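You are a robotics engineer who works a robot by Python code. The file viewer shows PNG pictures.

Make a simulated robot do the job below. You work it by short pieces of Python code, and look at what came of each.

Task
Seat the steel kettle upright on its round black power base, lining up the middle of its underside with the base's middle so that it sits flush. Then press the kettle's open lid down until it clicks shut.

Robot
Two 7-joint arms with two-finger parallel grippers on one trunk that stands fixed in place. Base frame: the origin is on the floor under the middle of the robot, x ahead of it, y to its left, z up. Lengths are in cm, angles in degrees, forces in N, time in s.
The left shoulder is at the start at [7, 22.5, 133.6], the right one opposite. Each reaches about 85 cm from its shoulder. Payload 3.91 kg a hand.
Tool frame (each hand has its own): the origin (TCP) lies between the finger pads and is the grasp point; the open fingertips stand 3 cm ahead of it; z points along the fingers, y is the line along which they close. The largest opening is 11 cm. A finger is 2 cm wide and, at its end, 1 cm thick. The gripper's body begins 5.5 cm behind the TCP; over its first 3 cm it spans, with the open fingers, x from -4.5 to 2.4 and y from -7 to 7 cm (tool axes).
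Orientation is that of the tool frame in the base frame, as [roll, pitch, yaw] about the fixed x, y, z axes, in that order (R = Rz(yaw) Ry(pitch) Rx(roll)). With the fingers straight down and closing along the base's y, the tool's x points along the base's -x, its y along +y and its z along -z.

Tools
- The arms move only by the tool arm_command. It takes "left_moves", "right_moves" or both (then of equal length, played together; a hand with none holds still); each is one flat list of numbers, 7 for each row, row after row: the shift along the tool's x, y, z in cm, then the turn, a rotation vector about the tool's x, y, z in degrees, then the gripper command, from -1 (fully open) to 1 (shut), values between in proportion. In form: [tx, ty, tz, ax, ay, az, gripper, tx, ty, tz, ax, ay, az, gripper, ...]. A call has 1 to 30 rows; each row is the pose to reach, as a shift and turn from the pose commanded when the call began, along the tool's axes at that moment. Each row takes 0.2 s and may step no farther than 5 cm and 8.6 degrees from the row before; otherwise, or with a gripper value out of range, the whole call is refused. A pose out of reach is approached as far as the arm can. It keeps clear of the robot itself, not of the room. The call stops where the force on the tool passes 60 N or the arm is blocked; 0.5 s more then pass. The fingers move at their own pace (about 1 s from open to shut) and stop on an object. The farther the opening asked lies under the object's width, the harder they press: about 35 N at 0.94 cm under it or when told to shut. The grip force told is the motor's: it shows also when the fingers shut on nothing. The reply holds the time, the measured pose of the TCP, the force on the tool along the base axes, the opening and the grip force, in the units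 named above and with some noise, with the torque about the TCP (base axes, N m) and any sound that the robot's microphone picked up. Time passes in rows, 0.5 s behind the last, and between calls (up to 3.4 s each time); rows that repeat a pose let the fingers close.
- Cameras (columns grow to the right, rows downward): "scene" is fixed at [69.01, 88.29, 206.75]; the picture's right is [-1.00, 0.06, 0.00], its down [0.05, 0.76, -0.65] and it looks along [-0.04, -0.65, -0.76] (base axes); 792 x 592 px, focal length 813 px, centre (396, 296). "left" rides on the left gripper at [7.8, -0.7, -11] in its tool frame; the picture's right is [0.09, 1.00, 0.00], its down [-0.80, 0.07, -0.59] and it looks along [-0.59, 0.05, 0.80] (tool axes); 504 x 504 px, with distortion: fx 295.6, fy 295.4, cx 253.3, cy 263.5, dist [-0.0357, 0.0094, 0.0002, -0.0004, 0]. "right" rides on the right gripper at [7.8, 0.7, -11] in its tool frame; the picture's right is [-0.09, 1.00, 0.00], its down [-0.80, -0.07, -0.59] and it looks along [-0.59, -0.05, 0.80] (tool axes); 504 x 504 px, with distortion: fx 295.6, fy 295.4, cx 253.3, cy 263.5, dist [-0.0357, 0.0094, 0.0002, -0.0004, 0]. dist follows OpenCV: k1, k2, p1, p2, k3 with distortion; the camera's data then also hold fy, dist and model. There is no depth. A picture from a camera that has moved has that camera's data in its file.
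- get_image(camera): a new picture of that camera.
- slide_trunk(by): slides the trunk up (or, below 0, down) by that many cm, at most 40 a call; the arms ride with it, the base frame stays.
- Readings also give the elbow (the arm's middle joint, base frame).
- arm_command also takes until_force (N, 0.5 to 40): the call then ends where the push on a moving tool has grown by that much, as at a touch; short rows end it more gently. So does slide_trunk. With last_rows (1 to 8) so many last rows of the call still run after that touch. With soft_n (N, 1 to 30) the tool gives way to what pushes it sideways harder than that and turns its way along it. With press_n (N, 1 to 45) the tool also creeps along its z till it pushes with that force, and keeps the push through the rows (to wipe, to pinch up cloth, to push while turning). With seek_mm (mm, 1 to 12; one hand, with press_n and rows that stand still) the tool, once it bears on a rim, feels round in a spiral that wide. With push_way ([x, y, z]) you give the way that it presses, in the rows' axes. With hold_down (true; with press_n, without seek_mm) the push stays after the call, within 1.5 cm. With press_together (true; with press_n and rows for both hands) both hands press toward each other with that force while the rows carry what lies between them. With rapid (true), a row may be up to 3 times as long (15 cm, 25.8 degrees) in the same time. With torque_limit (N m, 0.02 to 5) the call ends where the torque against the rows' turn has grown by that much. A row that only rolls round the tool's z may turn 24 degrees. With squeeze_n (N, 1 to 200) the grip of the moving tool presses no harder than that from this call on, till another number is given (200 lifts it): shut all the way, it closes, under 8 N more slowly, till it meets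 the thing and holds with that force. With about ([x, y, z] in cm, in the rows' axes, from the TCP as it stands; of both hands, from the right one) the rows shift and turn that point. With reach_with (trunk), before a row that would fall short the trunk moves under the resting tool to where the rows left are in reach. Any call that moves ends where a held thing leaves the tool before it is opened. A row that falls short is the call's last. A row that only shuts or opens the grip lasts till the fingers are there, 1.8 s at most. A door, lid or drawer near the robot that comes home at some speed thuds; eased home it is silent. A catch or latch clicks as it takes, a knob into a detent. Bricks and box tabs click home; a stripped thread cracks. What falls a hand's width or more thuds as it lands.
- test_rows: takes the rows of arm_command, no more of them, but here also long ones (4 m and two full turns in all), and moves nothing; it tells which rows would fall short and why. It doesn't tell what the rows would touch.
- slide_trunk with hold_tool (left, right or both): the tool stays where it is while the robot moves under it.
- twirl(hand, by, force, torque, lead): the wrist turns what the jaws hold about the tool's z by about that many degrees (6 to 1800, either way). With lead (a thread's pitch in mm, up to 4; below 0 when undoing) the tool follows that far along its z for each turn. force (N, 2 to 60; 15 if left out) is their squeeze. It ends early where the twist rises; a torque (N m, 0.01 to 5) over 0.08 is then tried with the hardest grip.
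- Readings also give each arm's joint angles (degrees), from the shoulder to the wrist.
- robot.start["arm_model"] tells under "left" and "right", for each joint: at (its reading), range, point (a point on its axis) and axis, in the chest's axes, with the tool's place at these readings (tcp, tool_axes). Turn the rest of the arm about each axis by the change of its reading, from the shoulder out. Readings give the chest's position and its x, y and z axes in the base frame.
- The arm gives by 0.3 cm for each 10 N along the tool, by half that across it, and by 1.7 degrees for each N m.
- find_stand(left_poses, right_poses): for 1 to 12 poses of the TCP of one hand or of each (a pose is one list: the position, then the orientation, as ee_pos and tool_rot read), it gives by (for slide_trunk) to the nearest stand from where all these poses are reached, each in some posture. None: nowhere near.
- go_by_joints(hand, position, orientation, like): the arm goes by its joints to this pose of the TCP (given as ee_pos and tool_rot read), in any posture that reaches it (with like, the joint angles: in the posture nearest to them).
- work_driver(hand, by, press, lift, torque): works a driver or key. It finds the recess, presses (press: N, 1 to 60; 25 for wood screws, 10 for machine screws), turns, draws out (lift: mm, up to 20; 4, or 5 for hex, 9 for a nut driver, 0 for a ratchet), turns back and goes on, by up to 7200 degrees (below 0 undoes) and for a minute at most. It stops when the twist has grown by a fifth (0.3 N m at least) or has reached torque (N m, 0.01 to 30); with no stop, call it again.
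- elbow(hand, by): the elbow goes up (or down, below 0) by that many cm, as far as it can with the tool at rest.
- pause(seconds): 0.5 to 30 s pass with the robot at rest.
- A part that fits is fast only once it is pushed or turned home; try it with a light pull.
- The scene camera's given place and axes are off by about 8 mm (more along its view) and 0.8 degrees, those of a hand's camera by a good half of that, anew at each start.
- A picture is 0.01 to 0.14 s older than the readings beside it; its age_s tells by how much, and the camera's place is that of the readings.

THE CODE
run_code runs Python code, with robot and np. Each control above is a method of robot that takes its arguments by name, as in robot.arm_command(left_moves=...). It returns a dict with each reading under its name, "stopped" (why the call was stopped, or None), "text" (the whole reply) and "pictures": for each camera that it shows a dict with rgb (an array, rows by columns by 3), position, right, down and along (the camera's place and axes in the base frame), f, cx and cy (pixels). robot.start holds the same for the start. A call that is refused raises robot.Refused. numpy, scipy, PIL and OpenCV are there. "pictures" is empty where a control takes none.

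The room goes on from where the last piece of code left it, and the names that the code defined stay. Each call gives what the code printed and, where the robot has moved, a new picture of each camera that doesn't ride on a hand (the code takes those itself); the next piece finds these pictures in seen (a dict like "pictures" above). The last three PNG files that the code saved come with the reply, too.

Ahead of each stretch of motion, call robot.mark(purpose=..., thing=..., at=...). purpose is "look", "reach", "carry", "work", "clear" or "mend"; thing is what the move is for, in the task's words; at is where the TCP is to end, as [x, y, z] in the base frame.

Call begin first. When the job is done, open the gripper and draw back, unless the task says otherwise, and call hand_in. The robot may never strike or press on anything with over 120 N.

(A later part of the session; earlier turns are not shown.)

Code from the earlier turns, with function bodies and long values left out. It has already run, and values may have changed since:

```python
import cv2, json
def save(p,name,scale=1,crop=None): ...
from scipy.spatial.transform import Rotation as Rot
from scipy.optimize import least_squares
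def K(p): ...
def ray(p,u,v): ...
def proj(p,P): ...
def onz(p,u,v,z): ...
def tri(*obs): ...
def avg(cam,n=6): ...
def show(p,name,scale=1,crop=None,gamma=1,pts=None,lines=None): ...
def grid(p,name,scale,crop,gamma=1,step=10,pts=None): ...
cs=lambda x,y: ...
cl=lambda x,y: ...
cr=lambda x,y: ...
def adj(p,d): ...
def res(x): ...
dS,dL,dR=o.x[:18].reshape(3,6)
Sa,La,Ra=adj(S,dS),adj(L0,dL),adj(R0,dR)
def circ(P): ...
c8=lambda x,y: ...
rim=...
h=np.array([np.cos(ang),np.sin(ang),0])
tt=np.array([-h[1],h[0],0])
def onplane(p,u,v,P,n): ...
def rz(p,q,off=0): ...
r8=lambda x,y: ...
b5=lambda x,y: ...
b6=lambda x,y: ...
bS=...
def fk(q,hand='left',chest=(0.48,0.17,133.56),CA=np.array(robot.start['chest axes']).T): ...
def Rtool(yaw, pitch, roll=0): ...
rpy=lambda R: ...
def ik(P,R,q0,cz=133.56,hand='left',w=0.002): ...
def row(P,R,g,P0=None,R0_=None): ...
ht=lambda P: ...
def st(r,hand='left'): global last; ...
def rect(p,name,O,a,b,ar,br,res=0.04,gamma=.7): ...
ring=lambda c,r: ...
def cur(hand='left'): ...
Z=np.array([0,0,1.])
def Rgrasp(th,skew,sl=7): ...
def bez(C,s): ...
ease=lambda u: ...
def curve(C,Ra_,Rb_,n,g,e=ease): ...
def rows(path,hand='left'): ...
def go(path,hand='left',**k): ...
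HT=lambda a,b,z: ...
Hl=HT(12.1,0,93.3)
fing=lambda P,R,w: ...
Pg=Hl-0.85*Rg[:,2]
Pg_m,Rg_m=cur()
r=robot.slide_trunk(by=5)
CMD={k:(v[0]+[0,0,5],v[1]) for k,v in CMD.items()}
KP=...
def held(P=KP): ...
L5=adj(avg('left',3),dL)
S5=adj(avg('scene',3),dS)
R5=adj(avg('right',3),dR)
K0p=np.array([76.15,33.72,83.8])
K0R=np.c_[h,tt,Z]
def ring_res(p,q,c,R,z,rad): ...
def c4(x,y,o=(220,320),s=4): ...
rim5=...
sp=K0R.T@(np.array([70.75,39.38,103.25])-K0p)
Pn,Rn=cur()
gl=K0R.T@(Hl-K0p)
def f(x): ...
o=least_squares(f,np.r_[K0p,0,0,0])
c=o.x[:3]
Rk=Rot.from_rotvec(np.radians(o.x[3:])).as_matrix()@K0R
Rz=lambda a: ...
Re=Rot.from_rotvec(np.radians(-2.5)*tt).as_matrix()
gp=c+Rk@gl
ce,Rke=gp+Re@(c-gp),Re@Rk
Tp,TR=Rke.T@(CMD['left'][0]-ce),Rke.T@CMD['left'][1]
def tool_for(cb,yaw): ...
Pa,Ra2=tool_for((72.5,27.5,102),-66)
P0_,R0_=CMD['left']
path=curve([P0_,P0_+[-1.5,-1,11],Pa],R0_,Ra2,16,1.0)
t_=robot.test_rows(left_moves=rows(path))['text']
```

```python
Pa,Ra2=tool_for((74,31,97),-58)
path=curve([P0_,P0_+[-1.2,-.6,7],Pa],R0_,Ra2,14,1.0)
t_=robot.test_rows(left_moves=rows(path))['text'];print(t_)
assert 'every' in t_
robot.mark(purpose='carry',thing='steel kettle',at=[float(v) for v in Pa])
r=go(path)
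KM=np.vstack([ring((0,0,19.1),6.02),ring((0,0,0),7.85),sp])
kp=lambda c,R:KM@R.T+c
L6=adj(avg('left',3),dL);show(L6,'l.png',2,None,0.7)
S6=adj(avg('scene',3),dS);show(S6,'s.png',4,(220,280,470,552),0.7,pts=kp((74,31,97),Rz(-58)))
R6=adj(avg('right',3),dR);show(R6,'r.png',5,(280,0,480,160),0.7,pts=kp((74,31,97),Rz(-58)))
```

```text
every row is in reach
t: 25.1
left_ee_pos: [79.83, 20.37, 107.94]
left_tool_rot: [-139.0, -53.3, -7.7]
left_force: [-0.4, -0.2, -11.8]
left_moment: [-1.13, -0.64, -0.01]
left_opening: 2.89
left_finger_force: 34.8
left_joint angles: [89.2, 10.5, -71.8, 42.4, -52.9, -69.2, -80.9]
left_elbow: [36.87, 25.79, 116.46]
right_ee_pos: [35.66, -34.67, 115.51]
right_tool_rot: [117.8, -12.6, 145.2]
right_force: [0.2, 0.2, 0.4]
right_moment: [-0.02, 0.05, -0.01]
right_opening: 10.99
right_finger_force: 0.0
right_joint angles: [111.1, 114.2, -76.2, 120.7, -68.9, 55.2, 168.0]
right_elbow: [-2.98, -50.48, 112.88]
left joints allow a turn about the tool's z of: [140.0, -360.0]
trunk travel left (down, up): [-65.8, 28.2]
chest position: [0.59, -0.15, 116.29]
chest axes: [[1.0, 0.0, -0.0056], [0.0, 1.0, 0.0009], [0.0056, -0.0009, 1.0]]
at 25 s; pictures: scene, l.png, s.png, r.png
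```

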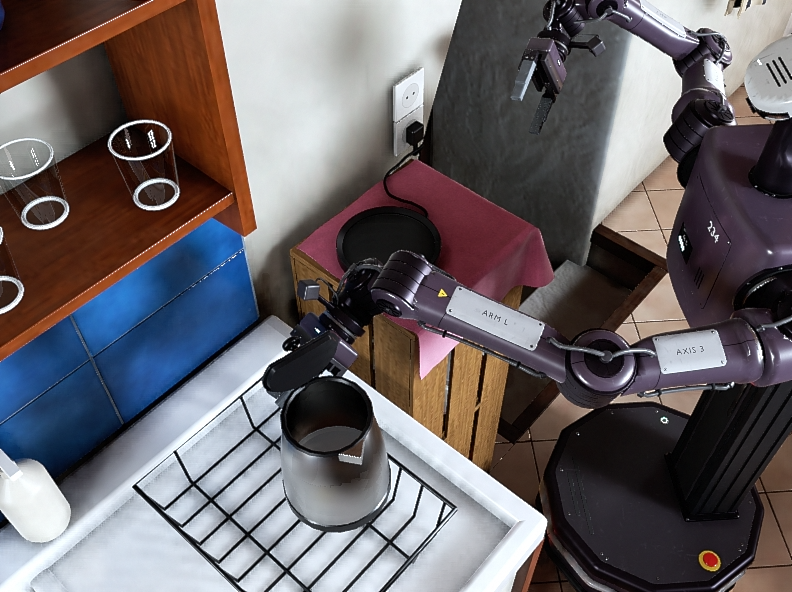

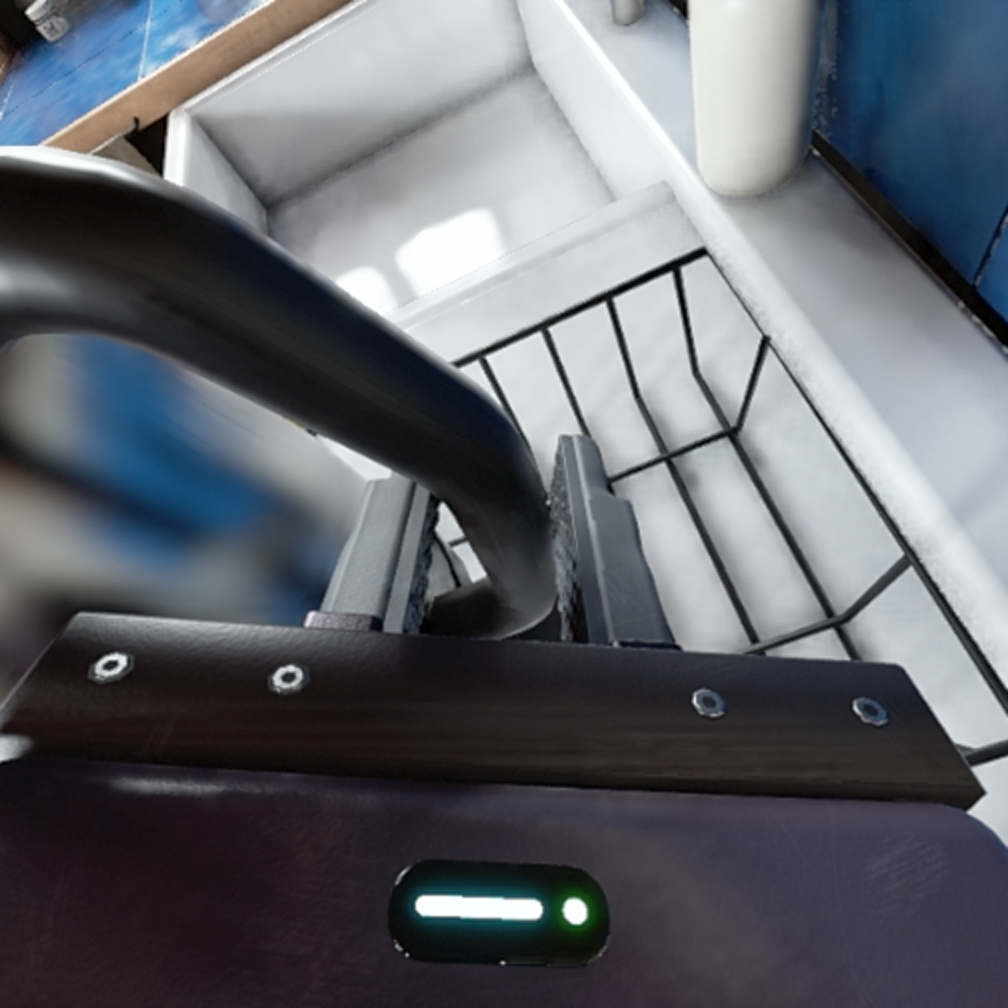

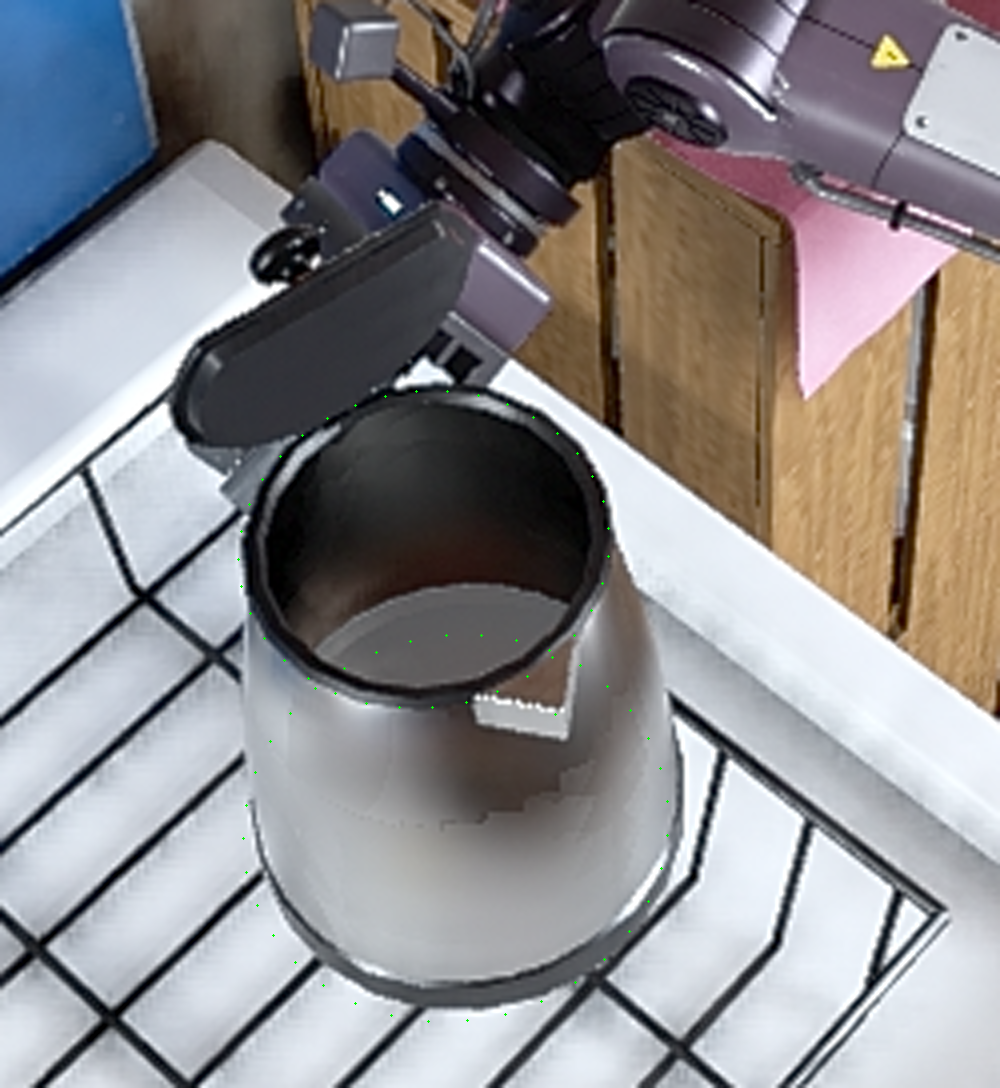

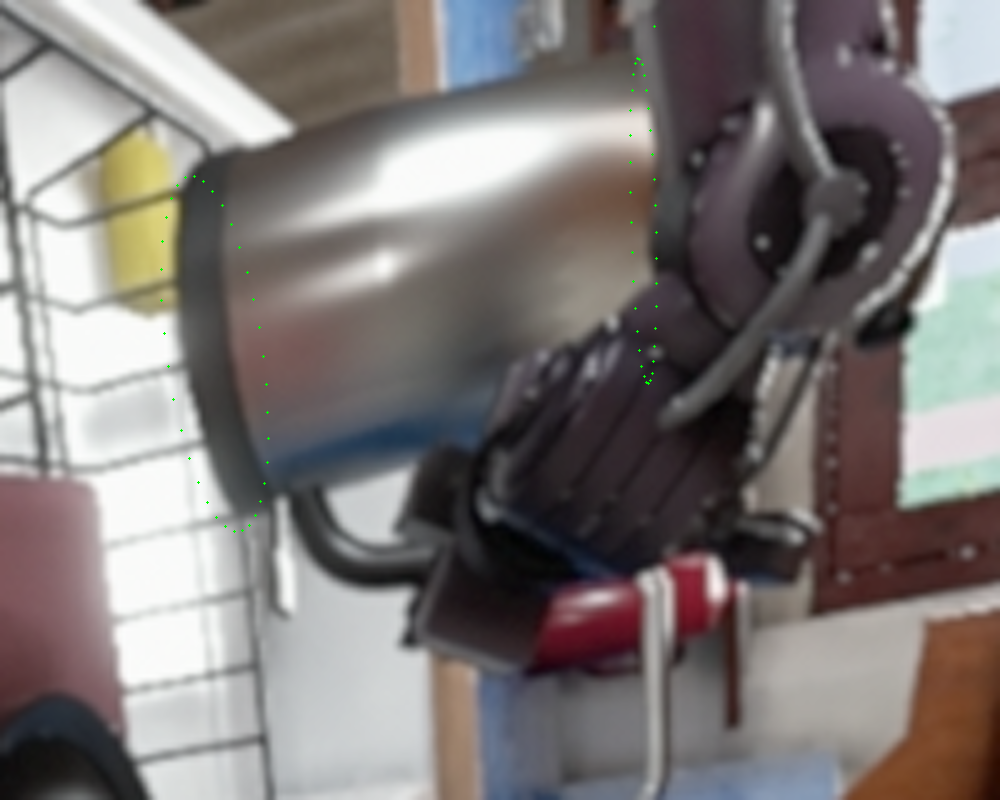

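```python
Cb=[(74,31,97),(71.5,28,109),(64.5,0,109),(63.3,-13.3,105.2)];n=26
path=[]
for i in range(1,n+1):
    s=ease(i/n);cb=bez(Cb,s);yaw=-58+(-122+58)*s;P,R=tool_for(cb,yaw);path.append((P,R,1.0))
    if i%3==0: print(ht(cb),'sw',ht(cb+Rz(yaw)@[13,0,1]),'cam',ht(P+R@[8,0,-12.5]),'wrist',ht(P+R@[0,0,-19]),'body',ht(P+R@[-4.5,6,-6]))
t_=robot.test_rows(left_moves=rows(path+[(path[-1][0]-[0,0,4.5],path[-1][1],1.0)]))['text'];print(t_)
assert 'every' in t_
robot.mark(purpose='carry',thing='steel kettle',at=[float(v) for v in path[-1][0]])
r=go(path)
cb=np.array(Cb[-1])
L7=adj(avg('left',3),dL);show(L7,'l.png',2,None,0.7,pts=ring((63.3,-13.3,102.3),9.35))
S7=adj(avg('scene',4),dS);show(S7,'s.png',5,(300,90,490,310),0.6,pts=kp(cb,Rz(-122)))
R7=adj(avg('right',4),dR);show(R7,'r.png',4,(240,90,504,290),0.6,pts=np.vstack([kp(cb,Rz(-122)),ring((63.3,-13.3,102.3),9.35)]))
```

```text
[ 0.56 -3.9  98.28] sw [13.12 -7.24 99.28] cam [ 14.5  -16.18 121.25] wrist [  9.86 -24.69 117.74] body [ 14.37 -16.59 105.94]
[  1.36  -6.02 101.23] sw [ 13.49 -10.71 102.23] cam [ 13.88 -19.75 124.2 ] wrist [  8.34 -27.7  120.69] body [ 13.71 -20.14 108.89]
[  3.7  -10.63 104.38] sw [ 14.93 -17.16 105.38] cam [ 13.9  -26.16 127.35] wrist [  7.17 -33.14 123.84] body [ 13.67 -26.51 112.04]
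[  7.76 -17.68 106.59] sw [ 17.6  -26.17 107.59] cam [ 14.92 -34.82 129.56] wrist [  7.03 -40.44 126.05] body [ 14.63 -35.13 114.26]
[ 12.9  -25.88 107.43] sw [ 20.93 -36.1  108.43] cam [ 16.66 -44.07 130.4 ] wrist [  7.83 -48.09 126.89] body [ 16.31 -44.32 115.1 ]
[ 17.96 -33.38 107.1 ] sw [ 24.05 -44.86 108.1 ] cam [ 18.42 -51.95 130.07] wrist [  9.03 -54.33 126.56] body [ 18.04 -52.13 114.76]
[ 21.88 -38.75 106.19] sw [ 26.26 -50.99 107.19] cam [ 19.68 -57.19 129.16] wrist [ 10.04 -58.2  125.65] body [ 19.27 -57.32 113.85]
[ 24.11 -41.55 105.39] sw [ 27.38 -54.13 106.39] cam [ 20.27 -59.72 128.36] wrist [ 10.58 -59.87 124.85] body [ 19.85 -59.81 113.05]
every row is in reach
t: 31.1
left_ee_pos: [56.15, -23.3, 116.02]
left_tool_rot: [-139.8, -52.9, -71.0]
left_force: [0.8, 0.2, -12.6]
left_moment: [-1.08, 0.76, -0.03]
left_opening: 2.98
left_finger_force: 35.0
left_joint angles: [71.8, -13.5, -51.6, 80.1, -53.3, -73.5, -110.5]
left_elbow: [34.8, 14.0, 110.74]
right_ee_pos: [35.64, -34.72, 115.39]
right_tool_rot: [117.6, -12.6, 145.1]
right_force: [-0.8, 0.7, 0.0]
right_moment: [-0.02, -0.01, -0.01]
right_opening: 10.99
right_finger_force: 0.1
right_joint angles: [119.0, 115.4, -85.2, 121.7, -71.5, 52.0, 164.7]
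right_elbow: [-2.92, -50.71, 113.44]
left joints allow a turn about the tool's z of: [130.0, -120.0]
trunk travel left (down, up): [-68.1, 25.9]
chest position: [0.52, -0.41, 118.56]
chest axes: [[1.0, 0.0, -0.0046], [0.0, 1.0, 0.0032], [0.0046, -0.0032, 1.0]]
at 31 s; pictures: scene, l.png, s.png, r.png
```

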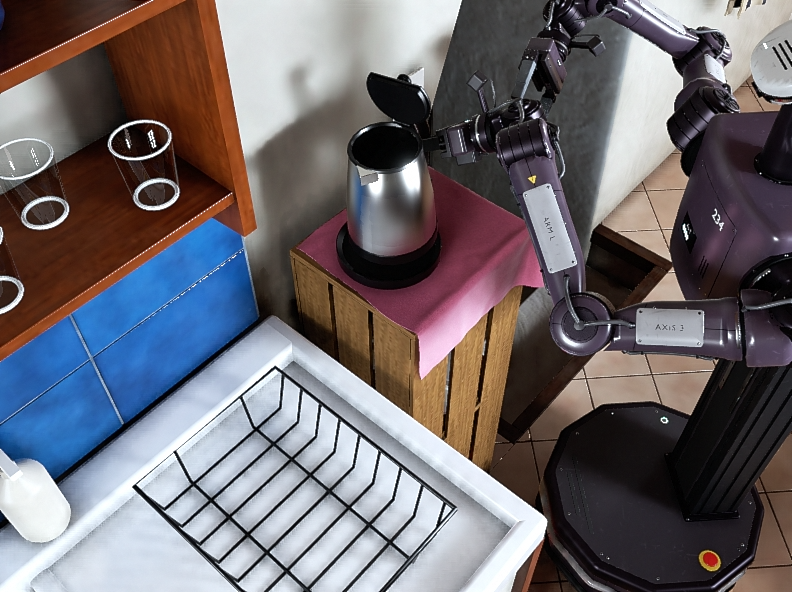

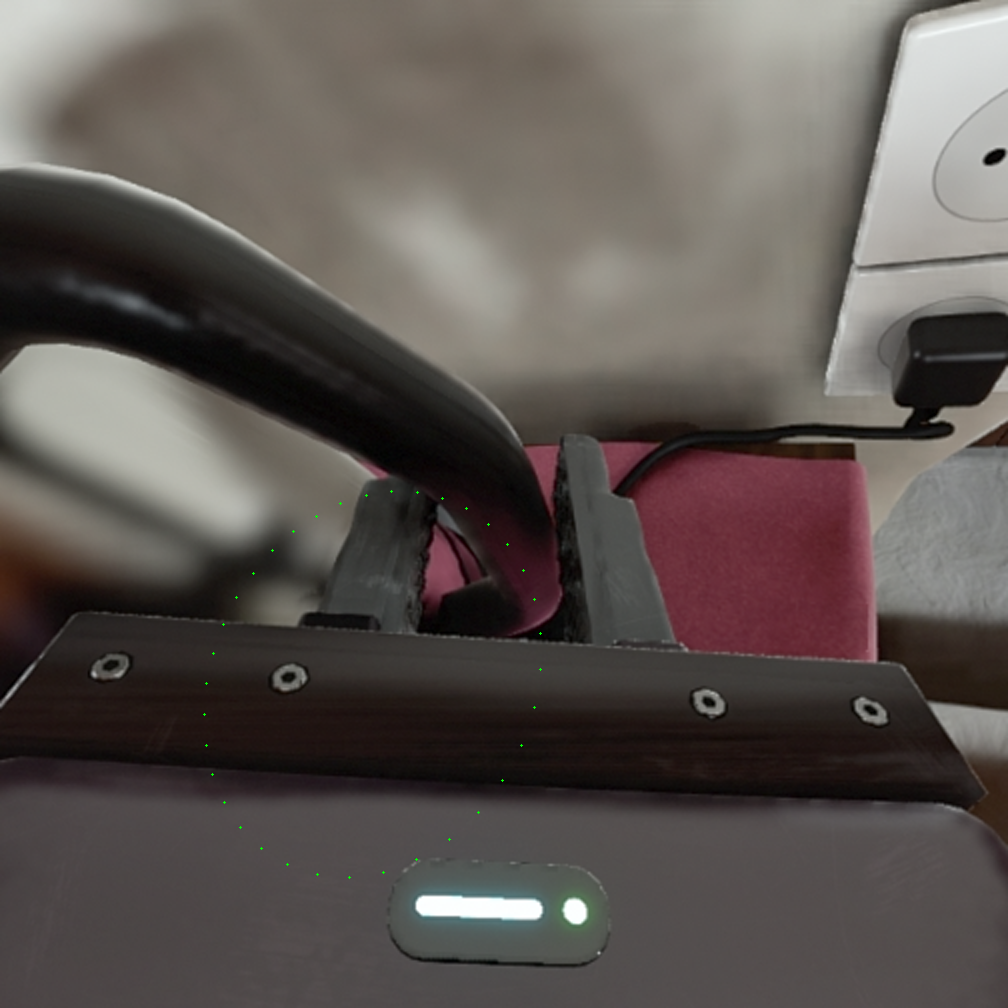

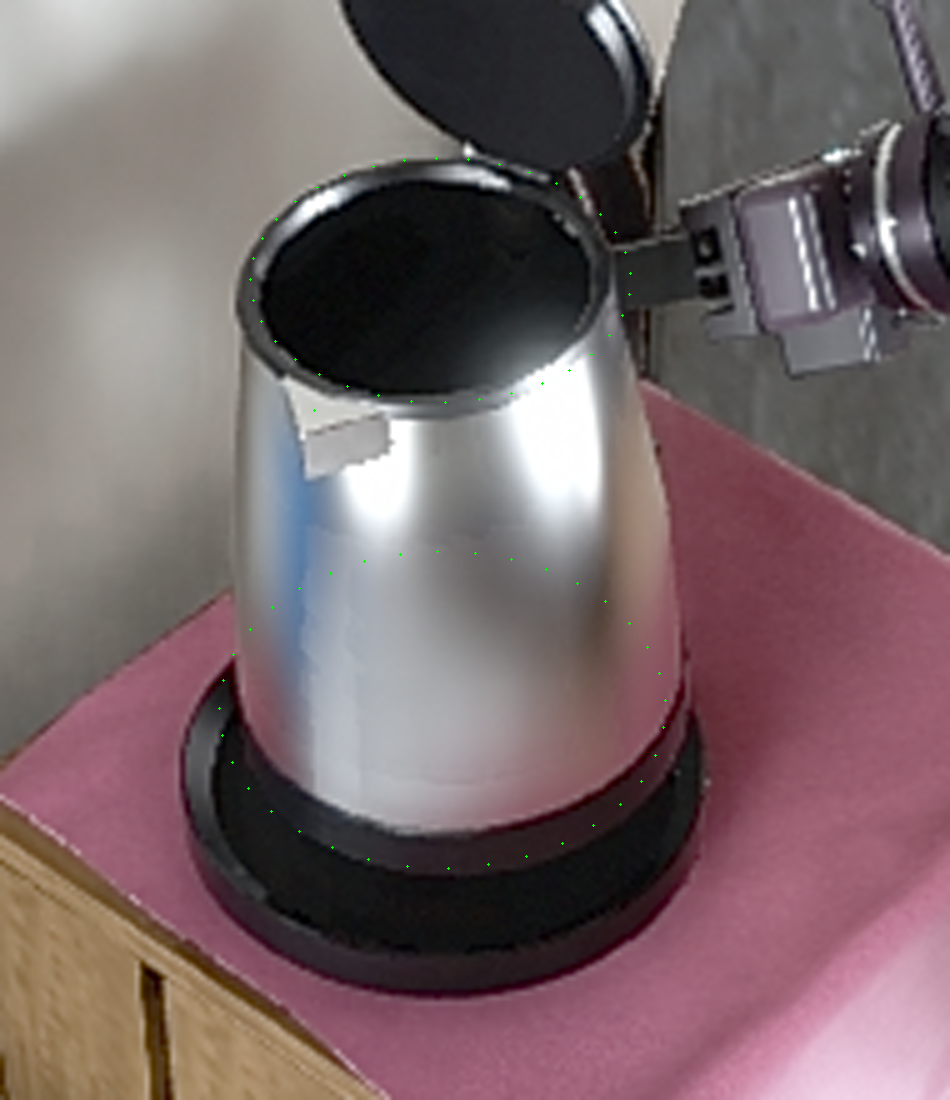

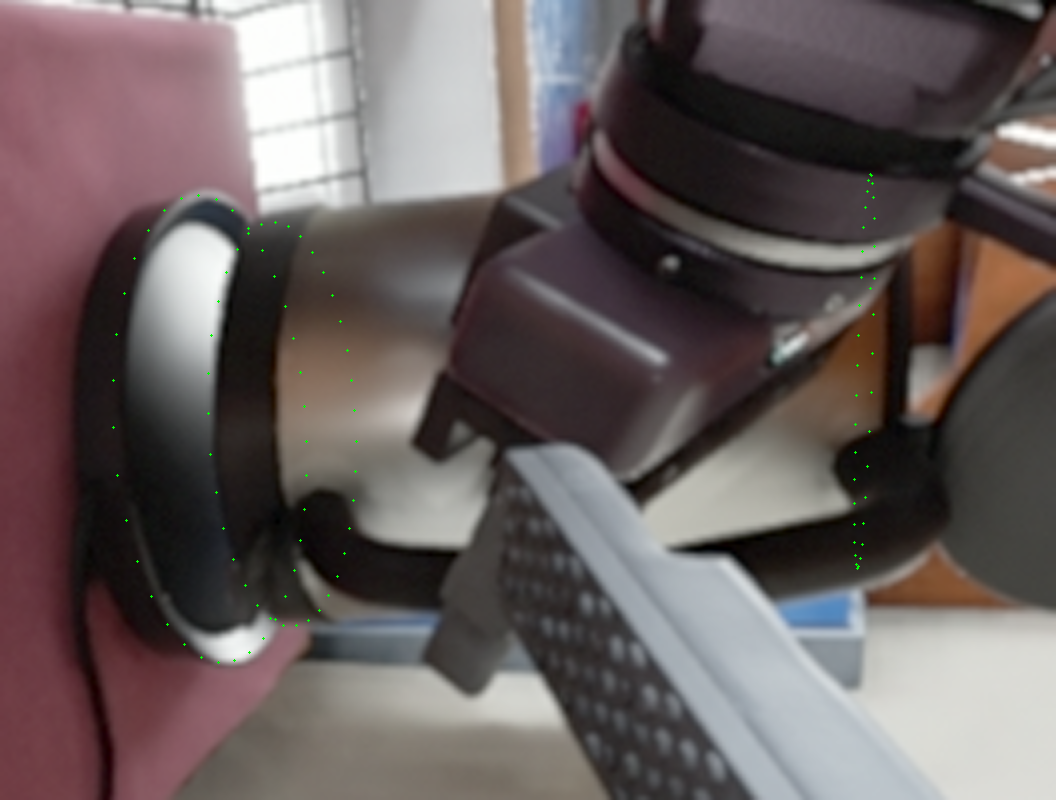

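```python
s7=lambda L:[c4(*q,(300,90),5) for q in L];r7=lambda L:[c4(*q,(240,90),4) for q in L]
thf=np.radians(np.arange(0,360.1,1));U=np.c_[np.cos(thf),np.sin(thf),0*thf]
def pxres(p,Q,c,R,z,rad):
    uv=proj(p,(U*rad+[0,0,z])@R.T+c).astype(np.float32)
    return [cv2.pointPolygonTest(uv,(float(q[0]),float(q[1])),True) for q in Q]
rimS=s7([(236,300),(260,230),(330,180),(430,158),(560,185),(610,250),(605,330),(540,395),(440,418),(280,378)])
bndS=s7([(245,728),(300,785),(370,822),(450,834),(540,817),(620,772),(680,695)])
btS=s7([(460,874),(550,858),(630,815),(680,750)])
btR=r7([(243,240),(225,300),(216,400),(219,480),(232,560)]);bndR=r7([(308,215),(287,290),(277,380),(279,460)])
rimR=r7([(900,300),(897,400)])
def f(x):
    c=x[:3];R=Rot.from_rotvec(np.radians(x[3:6])).as_matrix()@Rz(-122);zb,rb,r0,zr,rr=x[6:]
    return np.r_[pxres(S7,rimS,c,R,zr,rr),pxres(R7,rimR,c,R,zr,rr),pxres(S7,bndS,c,R,zb,rb),pxres(S7,btS,c,R,0,r0),pxres(R7,btR,c,R,0,r0),pxres(R7,bndR,c,R,zb,rb),
      proj(S7,c+R@[sp[0],0,zr+.35])[0]-s7([(303,433)])[0],(x[6:]-[2,7.85,7.7,19.1,6.02])/[1,.3,.3,.7,.2]]
o=least_squares(f,np.r_[cb,1e-2,1e-2,1e-2,2,7.85,7.7,19.1,6.02],jac=lambda x:np.array([(f(x+d)-f(x-d))/.02 for d in np.eye(11)*.01]).T)
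print(o.x,o.fun);c7=o.x[:3];Rk7=Rot.from_rotvec(np.radians(o.x[3:6])).as_matrix()@Rz(-122);shape=o.x[6:]
print('tilt in kettle axes',Rz(-122).T@o.x[3:6])
bR7=r7([(205,189),(170,205),(140,255),(124,350),(124,450),(140,560),(180,640),(230,664),(265,648),(245,215)])
inR7=r7([(193,222),(225,240),(225,634)]);inS=[b5(*q) for q in[(213,370),(260,278),(350,228),(450,214),(560,238),(640,295),(240,460)]]
def fb(x): return np.r_[pxres(Sa,bS,x[:3],np.eye(3),0,x[3]),pxres(R7,bR7,x[:3],np.eye(3),0,x[3]),pxres(Sa,inS,x[:3],np.eye(3),x[4],x[5]),pxres(R7,inR7,x[:3],np.eye(3),x[4],x[5])]
ob=least_squares(fb,[63.3,-13.3,102.3,9.35,-.8,8.2],jac=lambda x:np.array([(fb(x+d)-fb(x-d))/.02 for d in np.eye(6)*.01]).T);print(ob.x,ob.fun)
KM=np.vstack([ring((0,0,shape[3]),shape[4]),ring((0,0,0),shape[2]),ring((0,0,shape[0]),shape[1])])
show(R7,'r.png',4,(240,90,504,290),0.5,pts=np.vstack([kp(c7,Rk7),ring(ob.x[:3],ob.x[3])]))
```

```text
[ 62.59 -13.31 105.25  -1.87   3.56   0.29   2.17   7.88   7.95  19.3
   6.09] [ 0.55 -0.02 -0.04 -0.02 -0.54  0.8  -0.17 -1.33 -0.21  0.31 -0.18 -0.34
 -0.14  0.58 -0.37 -0.79 -0.29  0.3  -0.31 -0.11 -0.21 -0.48 -0.54  1.79
  1.18  0.26 -0.68 -1.94  0.92  0.91 -0.24 -0.82 -0.    0.01  0.17  0.08
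  0.85  0.28  0.37]
tilt in kettle axes [-2.03 -3.47  0.29]
[ 63.31 -13.23 102.54   9.4   -0.81   8.31] [ 0.31 -0.04 -0.3   0.51  0.77  0.5   0.29  0.08  0.13  0.05 -0.69  0.7
  0.11  0.61 -0.52 -0.09 -0.01  0.95  0.78 -0.77 -1.14 -0.57 -1.01  0.2
  0.29  0.    0.11  0.13  0.35  0.32  0.19 -0.59 -0.29 -0.26]
at 31 s; pictures: r.png
```

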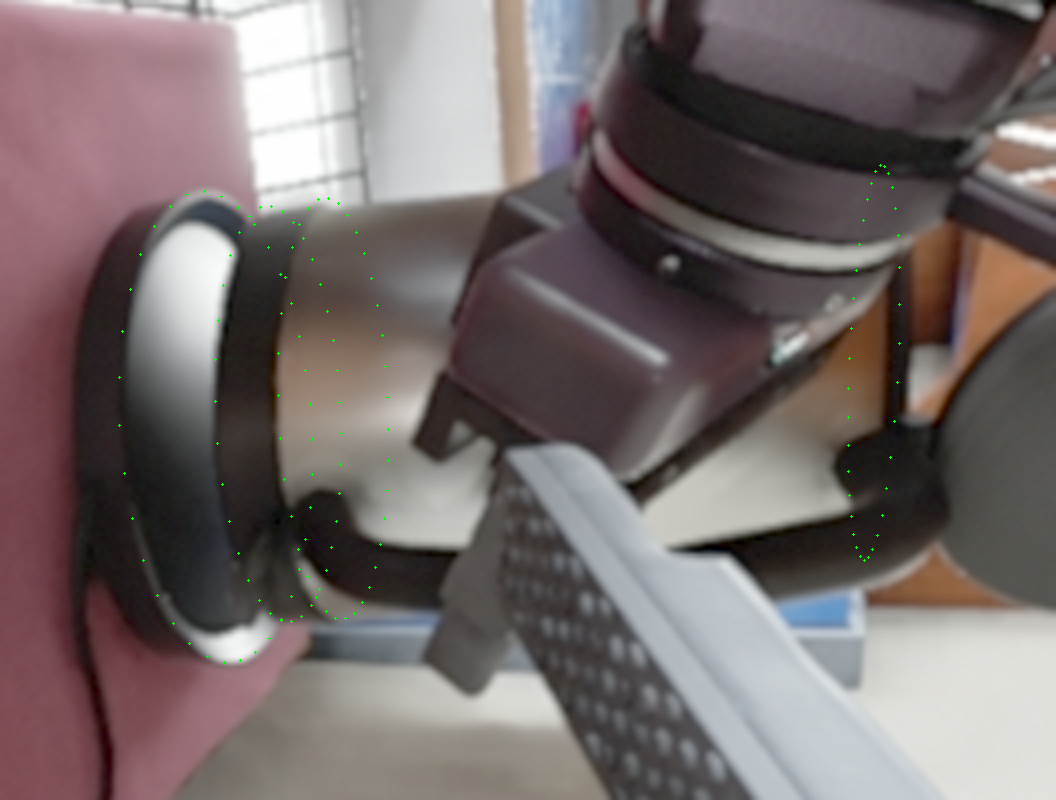

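```python
Bc=ob.x[:3].copy();zf=Bc[2]+ob.x[4]
Tp,TR=Rk7.T@(CMD['left'][0]-c7),Rk7.T@CMD['left'][1]
cb=np.array([Bc[0],Bc[1],103.0]);Pb,Rb=tool_for(cb,-122)
robot.mark(purpose='carry',thing='steel kettle',at=[float(v) for v in Pb+[0,0,zf-103]])
r=go(curve([CMD['left'][0],Pb],CMD['left'][1],Rb,6,1.0))
S8=adj(avg('scene',4),dS);show(S8,'s.png',5,(300,90,490,310),0.6,pts=kp(cb,Rz(-122)))
R8=adj(avg('right',4),dR);show(R8,'r.png',4,(240,90,504,290),0.5,pts=np.vstack([kp(cb,Rz(-122)),ring(Bc,9.4)]))
```

```text
t: 33.3
left_ee_pos: [56.14, -23.33, 113.24]
left_tool_rot: [-132.7, -52.3, -77.2]
left_force: [0.7, -0.3, -12.5]
left_moment: [-1.12, 0.75, 0.03]
left_opening: 2.99
left_finger_force: 34.5
left_joint angles: [74.2, -8.5, -62.3, 82.8, -46.2, -69.8, -109.4]
left_elbow: [35.55, 16.16, 111.0]
right_ee_pos: [35.65, -34.72, 115.4]
right_tool_rot: [117.6, -12.7, 145.3]
right_force: [-0.3, -0.6, 0.4]
right_moment: [0.0, 0.01, 0.01]
right_opening: 10.99
right_finger_force: 0.0
right_joint angles: [118.9, 115.3, -85.2, 121.6, -71.6, 52.0, 164.7]
right_elbow: [-3.04, -50.51, 113.6]
left joints allow a turn about the tool's z of: [130.0, -140.0]
trunk travel left (down, up): [-68.1, 25.9]
chest position: [0.52, -0.4, 118.56]
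chest axes: [[1.0, 0.0, -0.0045], [0.0, 1.0, 0.0032], [0.0045, -0.0032, 1.0]]
at 33 s; pictures: scene, s.png, r.png
```

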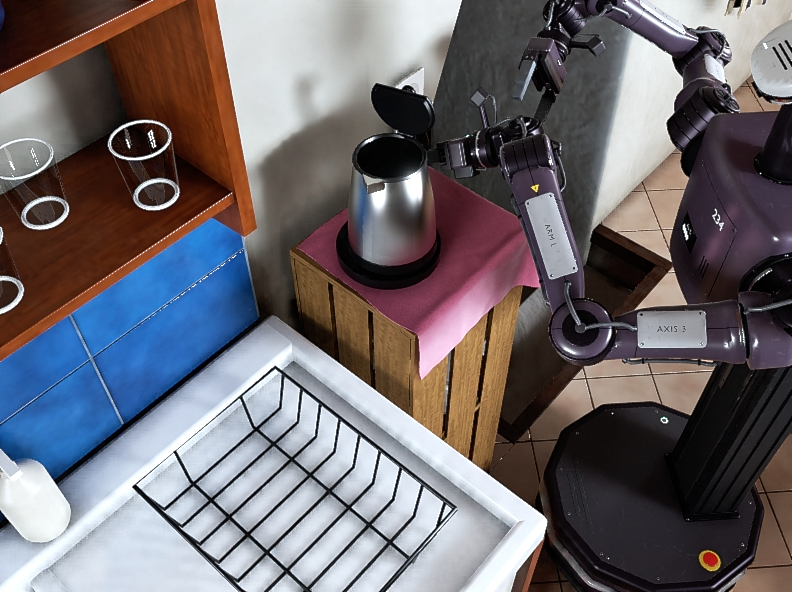

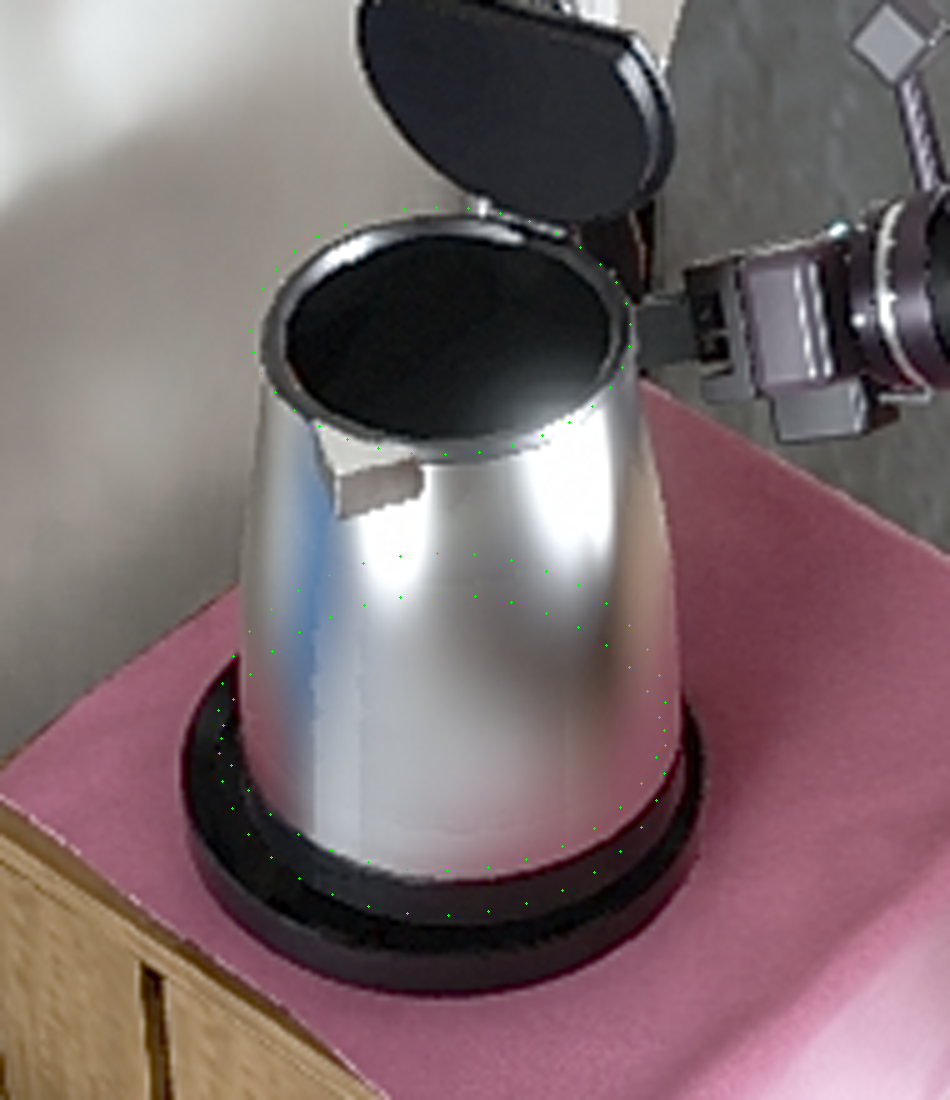

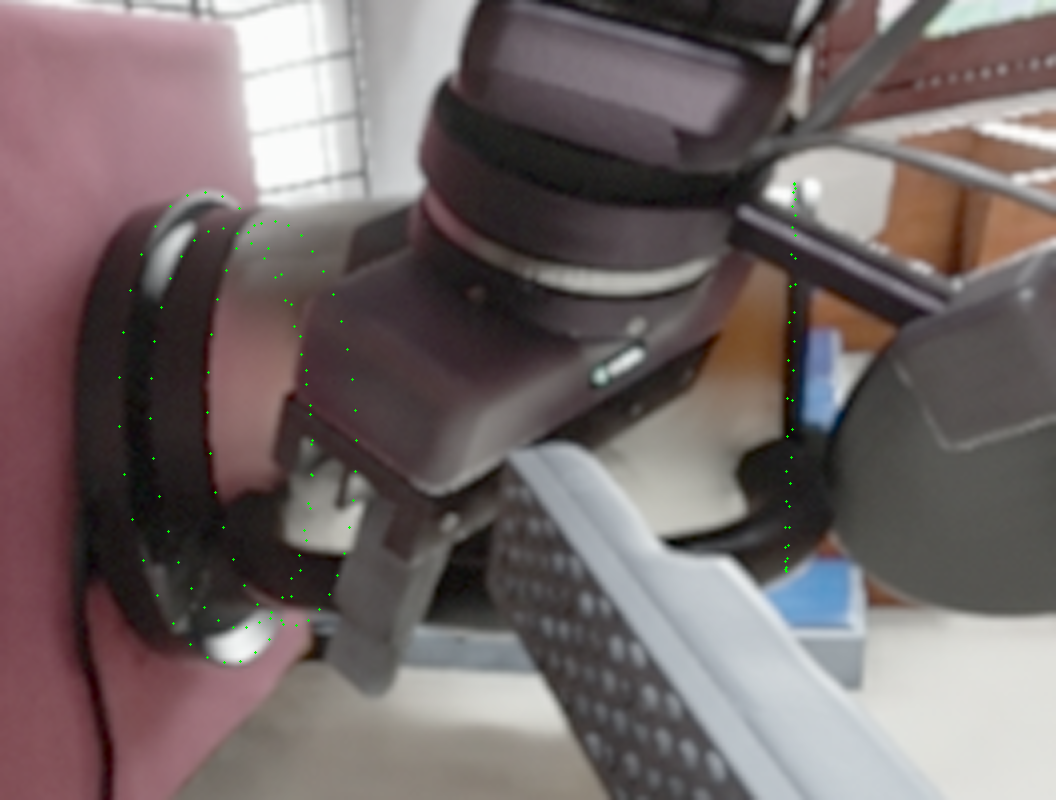

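```python
def fitK(Sp,Rp,rimS,bndS,btS,spS,rimR,bndR,btR,c0):
    zb,rb,r0,zr,rr=shape
    def f(x):
        c=x[:3];R=Rot.from_rotvec(np.radians(x[3:6])).as_matrix()@Rz(-122)
        return np.r_[pxres(Sp,s7(rimS),c,R,zr,rr),pxres(Rp,r7(rimR),c,R,zr,rr),pxres(Sp,s7(bndS),c,R,zb,rb),pxres(Sp,s7(btS),c,R,0,r0),pxres(Rp,r7(btR),c,R,0,r0),pxres(Rp,r7(bndR),c,R,zb,rb),proj(Sp,c+R@[sp[0],0,zr+.35])[0]-s7([spS])[0]]
    o=least_squares(f,np.r_[c0,0,0,0],jac=lambda x:np.array([(f(x+d)-f(x-d))/.02 for d in np.eye(6)*.01]).T)
    print(o.x,Rz(-122).T@o.x[3:],o.fun)
    return o.x[:3],Rot.from_rotvec(np.radians(o.x[3:6])).as_matrix()@Rz(-122)
c8_,Rk8=fitK(S8,R8,[(260,345),(283,280),(350,232),(450,213),(600,262),(635,330),(600,405),(540,446),(455,463),(300,415)],
 [(243,750),(280,815),(350,863),(450,882),(540,868),(620,824),(678,750)],[(460,926),(560,905),(640,852)],(335,474),[],[(250,210),(222,270),(208,370),(212,460)],[(195,225),(168,280)],cb)
show(S8,'s.png',5,(300,90,490,310),0.6,pts=kp(c8_,Rk8))
show(R8,'r.png',6,(250,120,400,270),0.5,pts=np.vstack([kp(c8_,Rk8),ring(Bc,9.4)]))
print(rpy(Rb),Pb)
```

```text
[ 62.75 -12.73 103.07   0.23   1.07   2.4 ] [-1.03 -0.37  2.4 ] [ 0.64  0.39 -0.06 -0.1   0.19  0.61  0.66 -0.32 -0.39  0.51  1.14  0.52
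 -0.52 -0.71 -0.34  0.47 -0.23 -0.62 -0.12  0.34  1.09  1.05 -0.17  0.09
 -0.25 -0.54 -0.02  0.08]
[-132.41  -52.61  -77.37] [ 56.15 -23.35 113.13]
at 33 s; pictures: s.png, r.png
```

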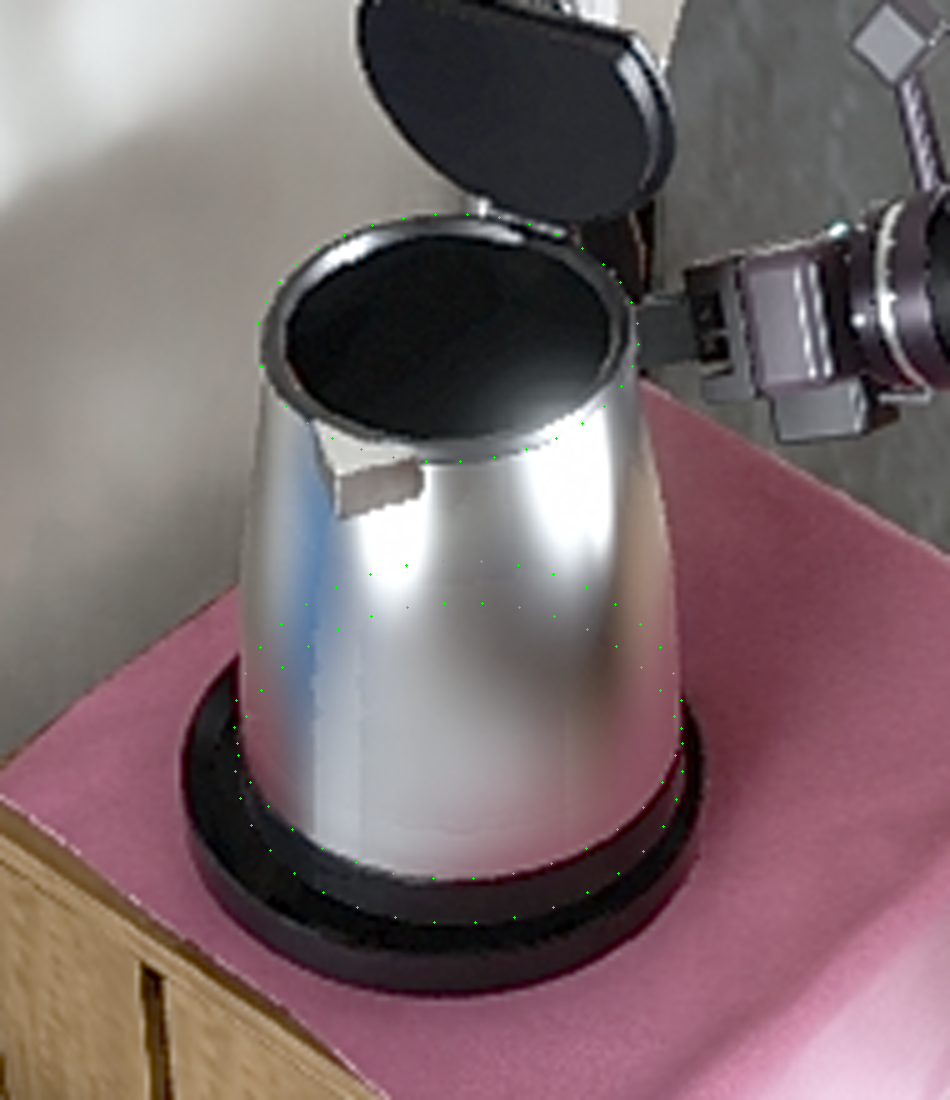

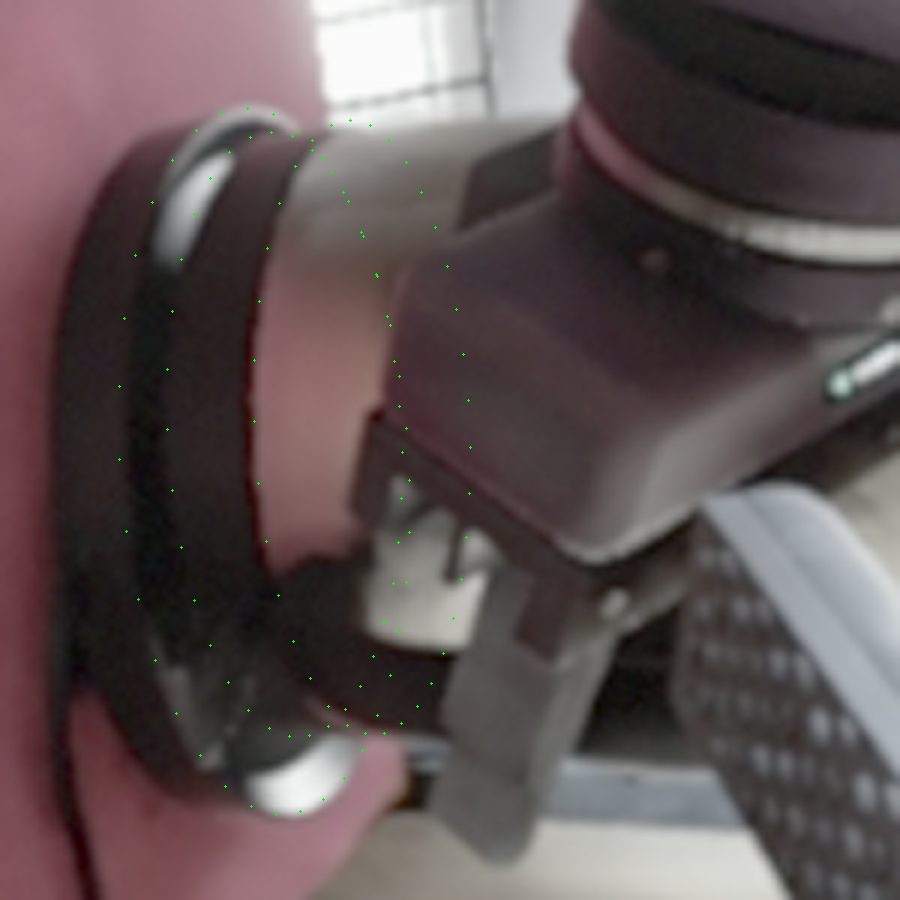

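```python
d=np.r_[Bc[:2]-c8_[:2],0]
path=[(Pb+d*f_+[0,0,dz],Rb,1.0) for f_,dz in[(.4,-.1),(.85,-.3),(1,-.55),(1,-.8),(1,-1.05),(1,-1.3),(1,-1.5),(1,-1.7),(1,-1.9),(1,-2.1),(1,-2.3)]]
robot.mark(purpose='carry',thing='steel kettle',at=[float(v) for v in Pb+d+[0,0,-1.7]])
r=go(path,until_force=9)
cb=np.array([Bc[0],Bc[1],zf])
S9=adj(avg('scene',4),dS);show(S9,'s.png',5,(300,90,490,310),0.6,pts=kp(cb,Rz(-122)))
R9=adj(avg('right',4),dR);show(R9,'r.png',4,(240,90,504,290),0.5,pts=np.vstack([kp(cb,Rz(-122)),ring(Bc,9.4)]))
L9=adj(avg('left',3),dL);show(L9,'l.png',2,None,0.6)
```

```text
t: 35.4
left_ee_pos: [56.69, -23.84, 112.18]
left_tool_rot: [-131.9, -52.1, -78.1]
left_force: [0.0, -1.7, -8.3]
left_moment: [-1.03, 0.6, -0.1]
left_opening: 2.89
left_finger_force: 35.0
left_joint angles: [75.5, -8.1, -65.5, 81.5, -43.5, -67.8, -109.3]
left_elbow: [35.9, 16.43, 111.97]
right_ee_pos: [35.65, -34.69, 115.4]
right_tool_rot: [117.7, -12.7, 145.2]
right_force: [0.5, 0.5, -0.2]
right_moment: [-0.04, -0.02, -0.05]
right_opening: 10.99
right_finger_force: 0.0
right_joint angles: [118.9, 115.3, -85.2, 121.6, -71.5, 52.0, 164.8]
right_elbow: [-3.04, -50.51, 113.6]
left joints allow a turn about the tool's z of: [130.0, -140.0]
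trunk travel left (down, up): [-68.1, 25.9]
chest position: [0.5, -0.4, 118.55]
chest axes: [[1.0, 0.0, -0.0043], [0.0, 1.0, 0.0031], [0.0043, -0.0031, 1.0]]
stopped in row 8 (left hand): the force on the tool changed by as much as was asked; the commanded pose now lies on the row's line, as far along as the tool got
at 35 s; pictures: scene, s.png, r.png, l.png
```

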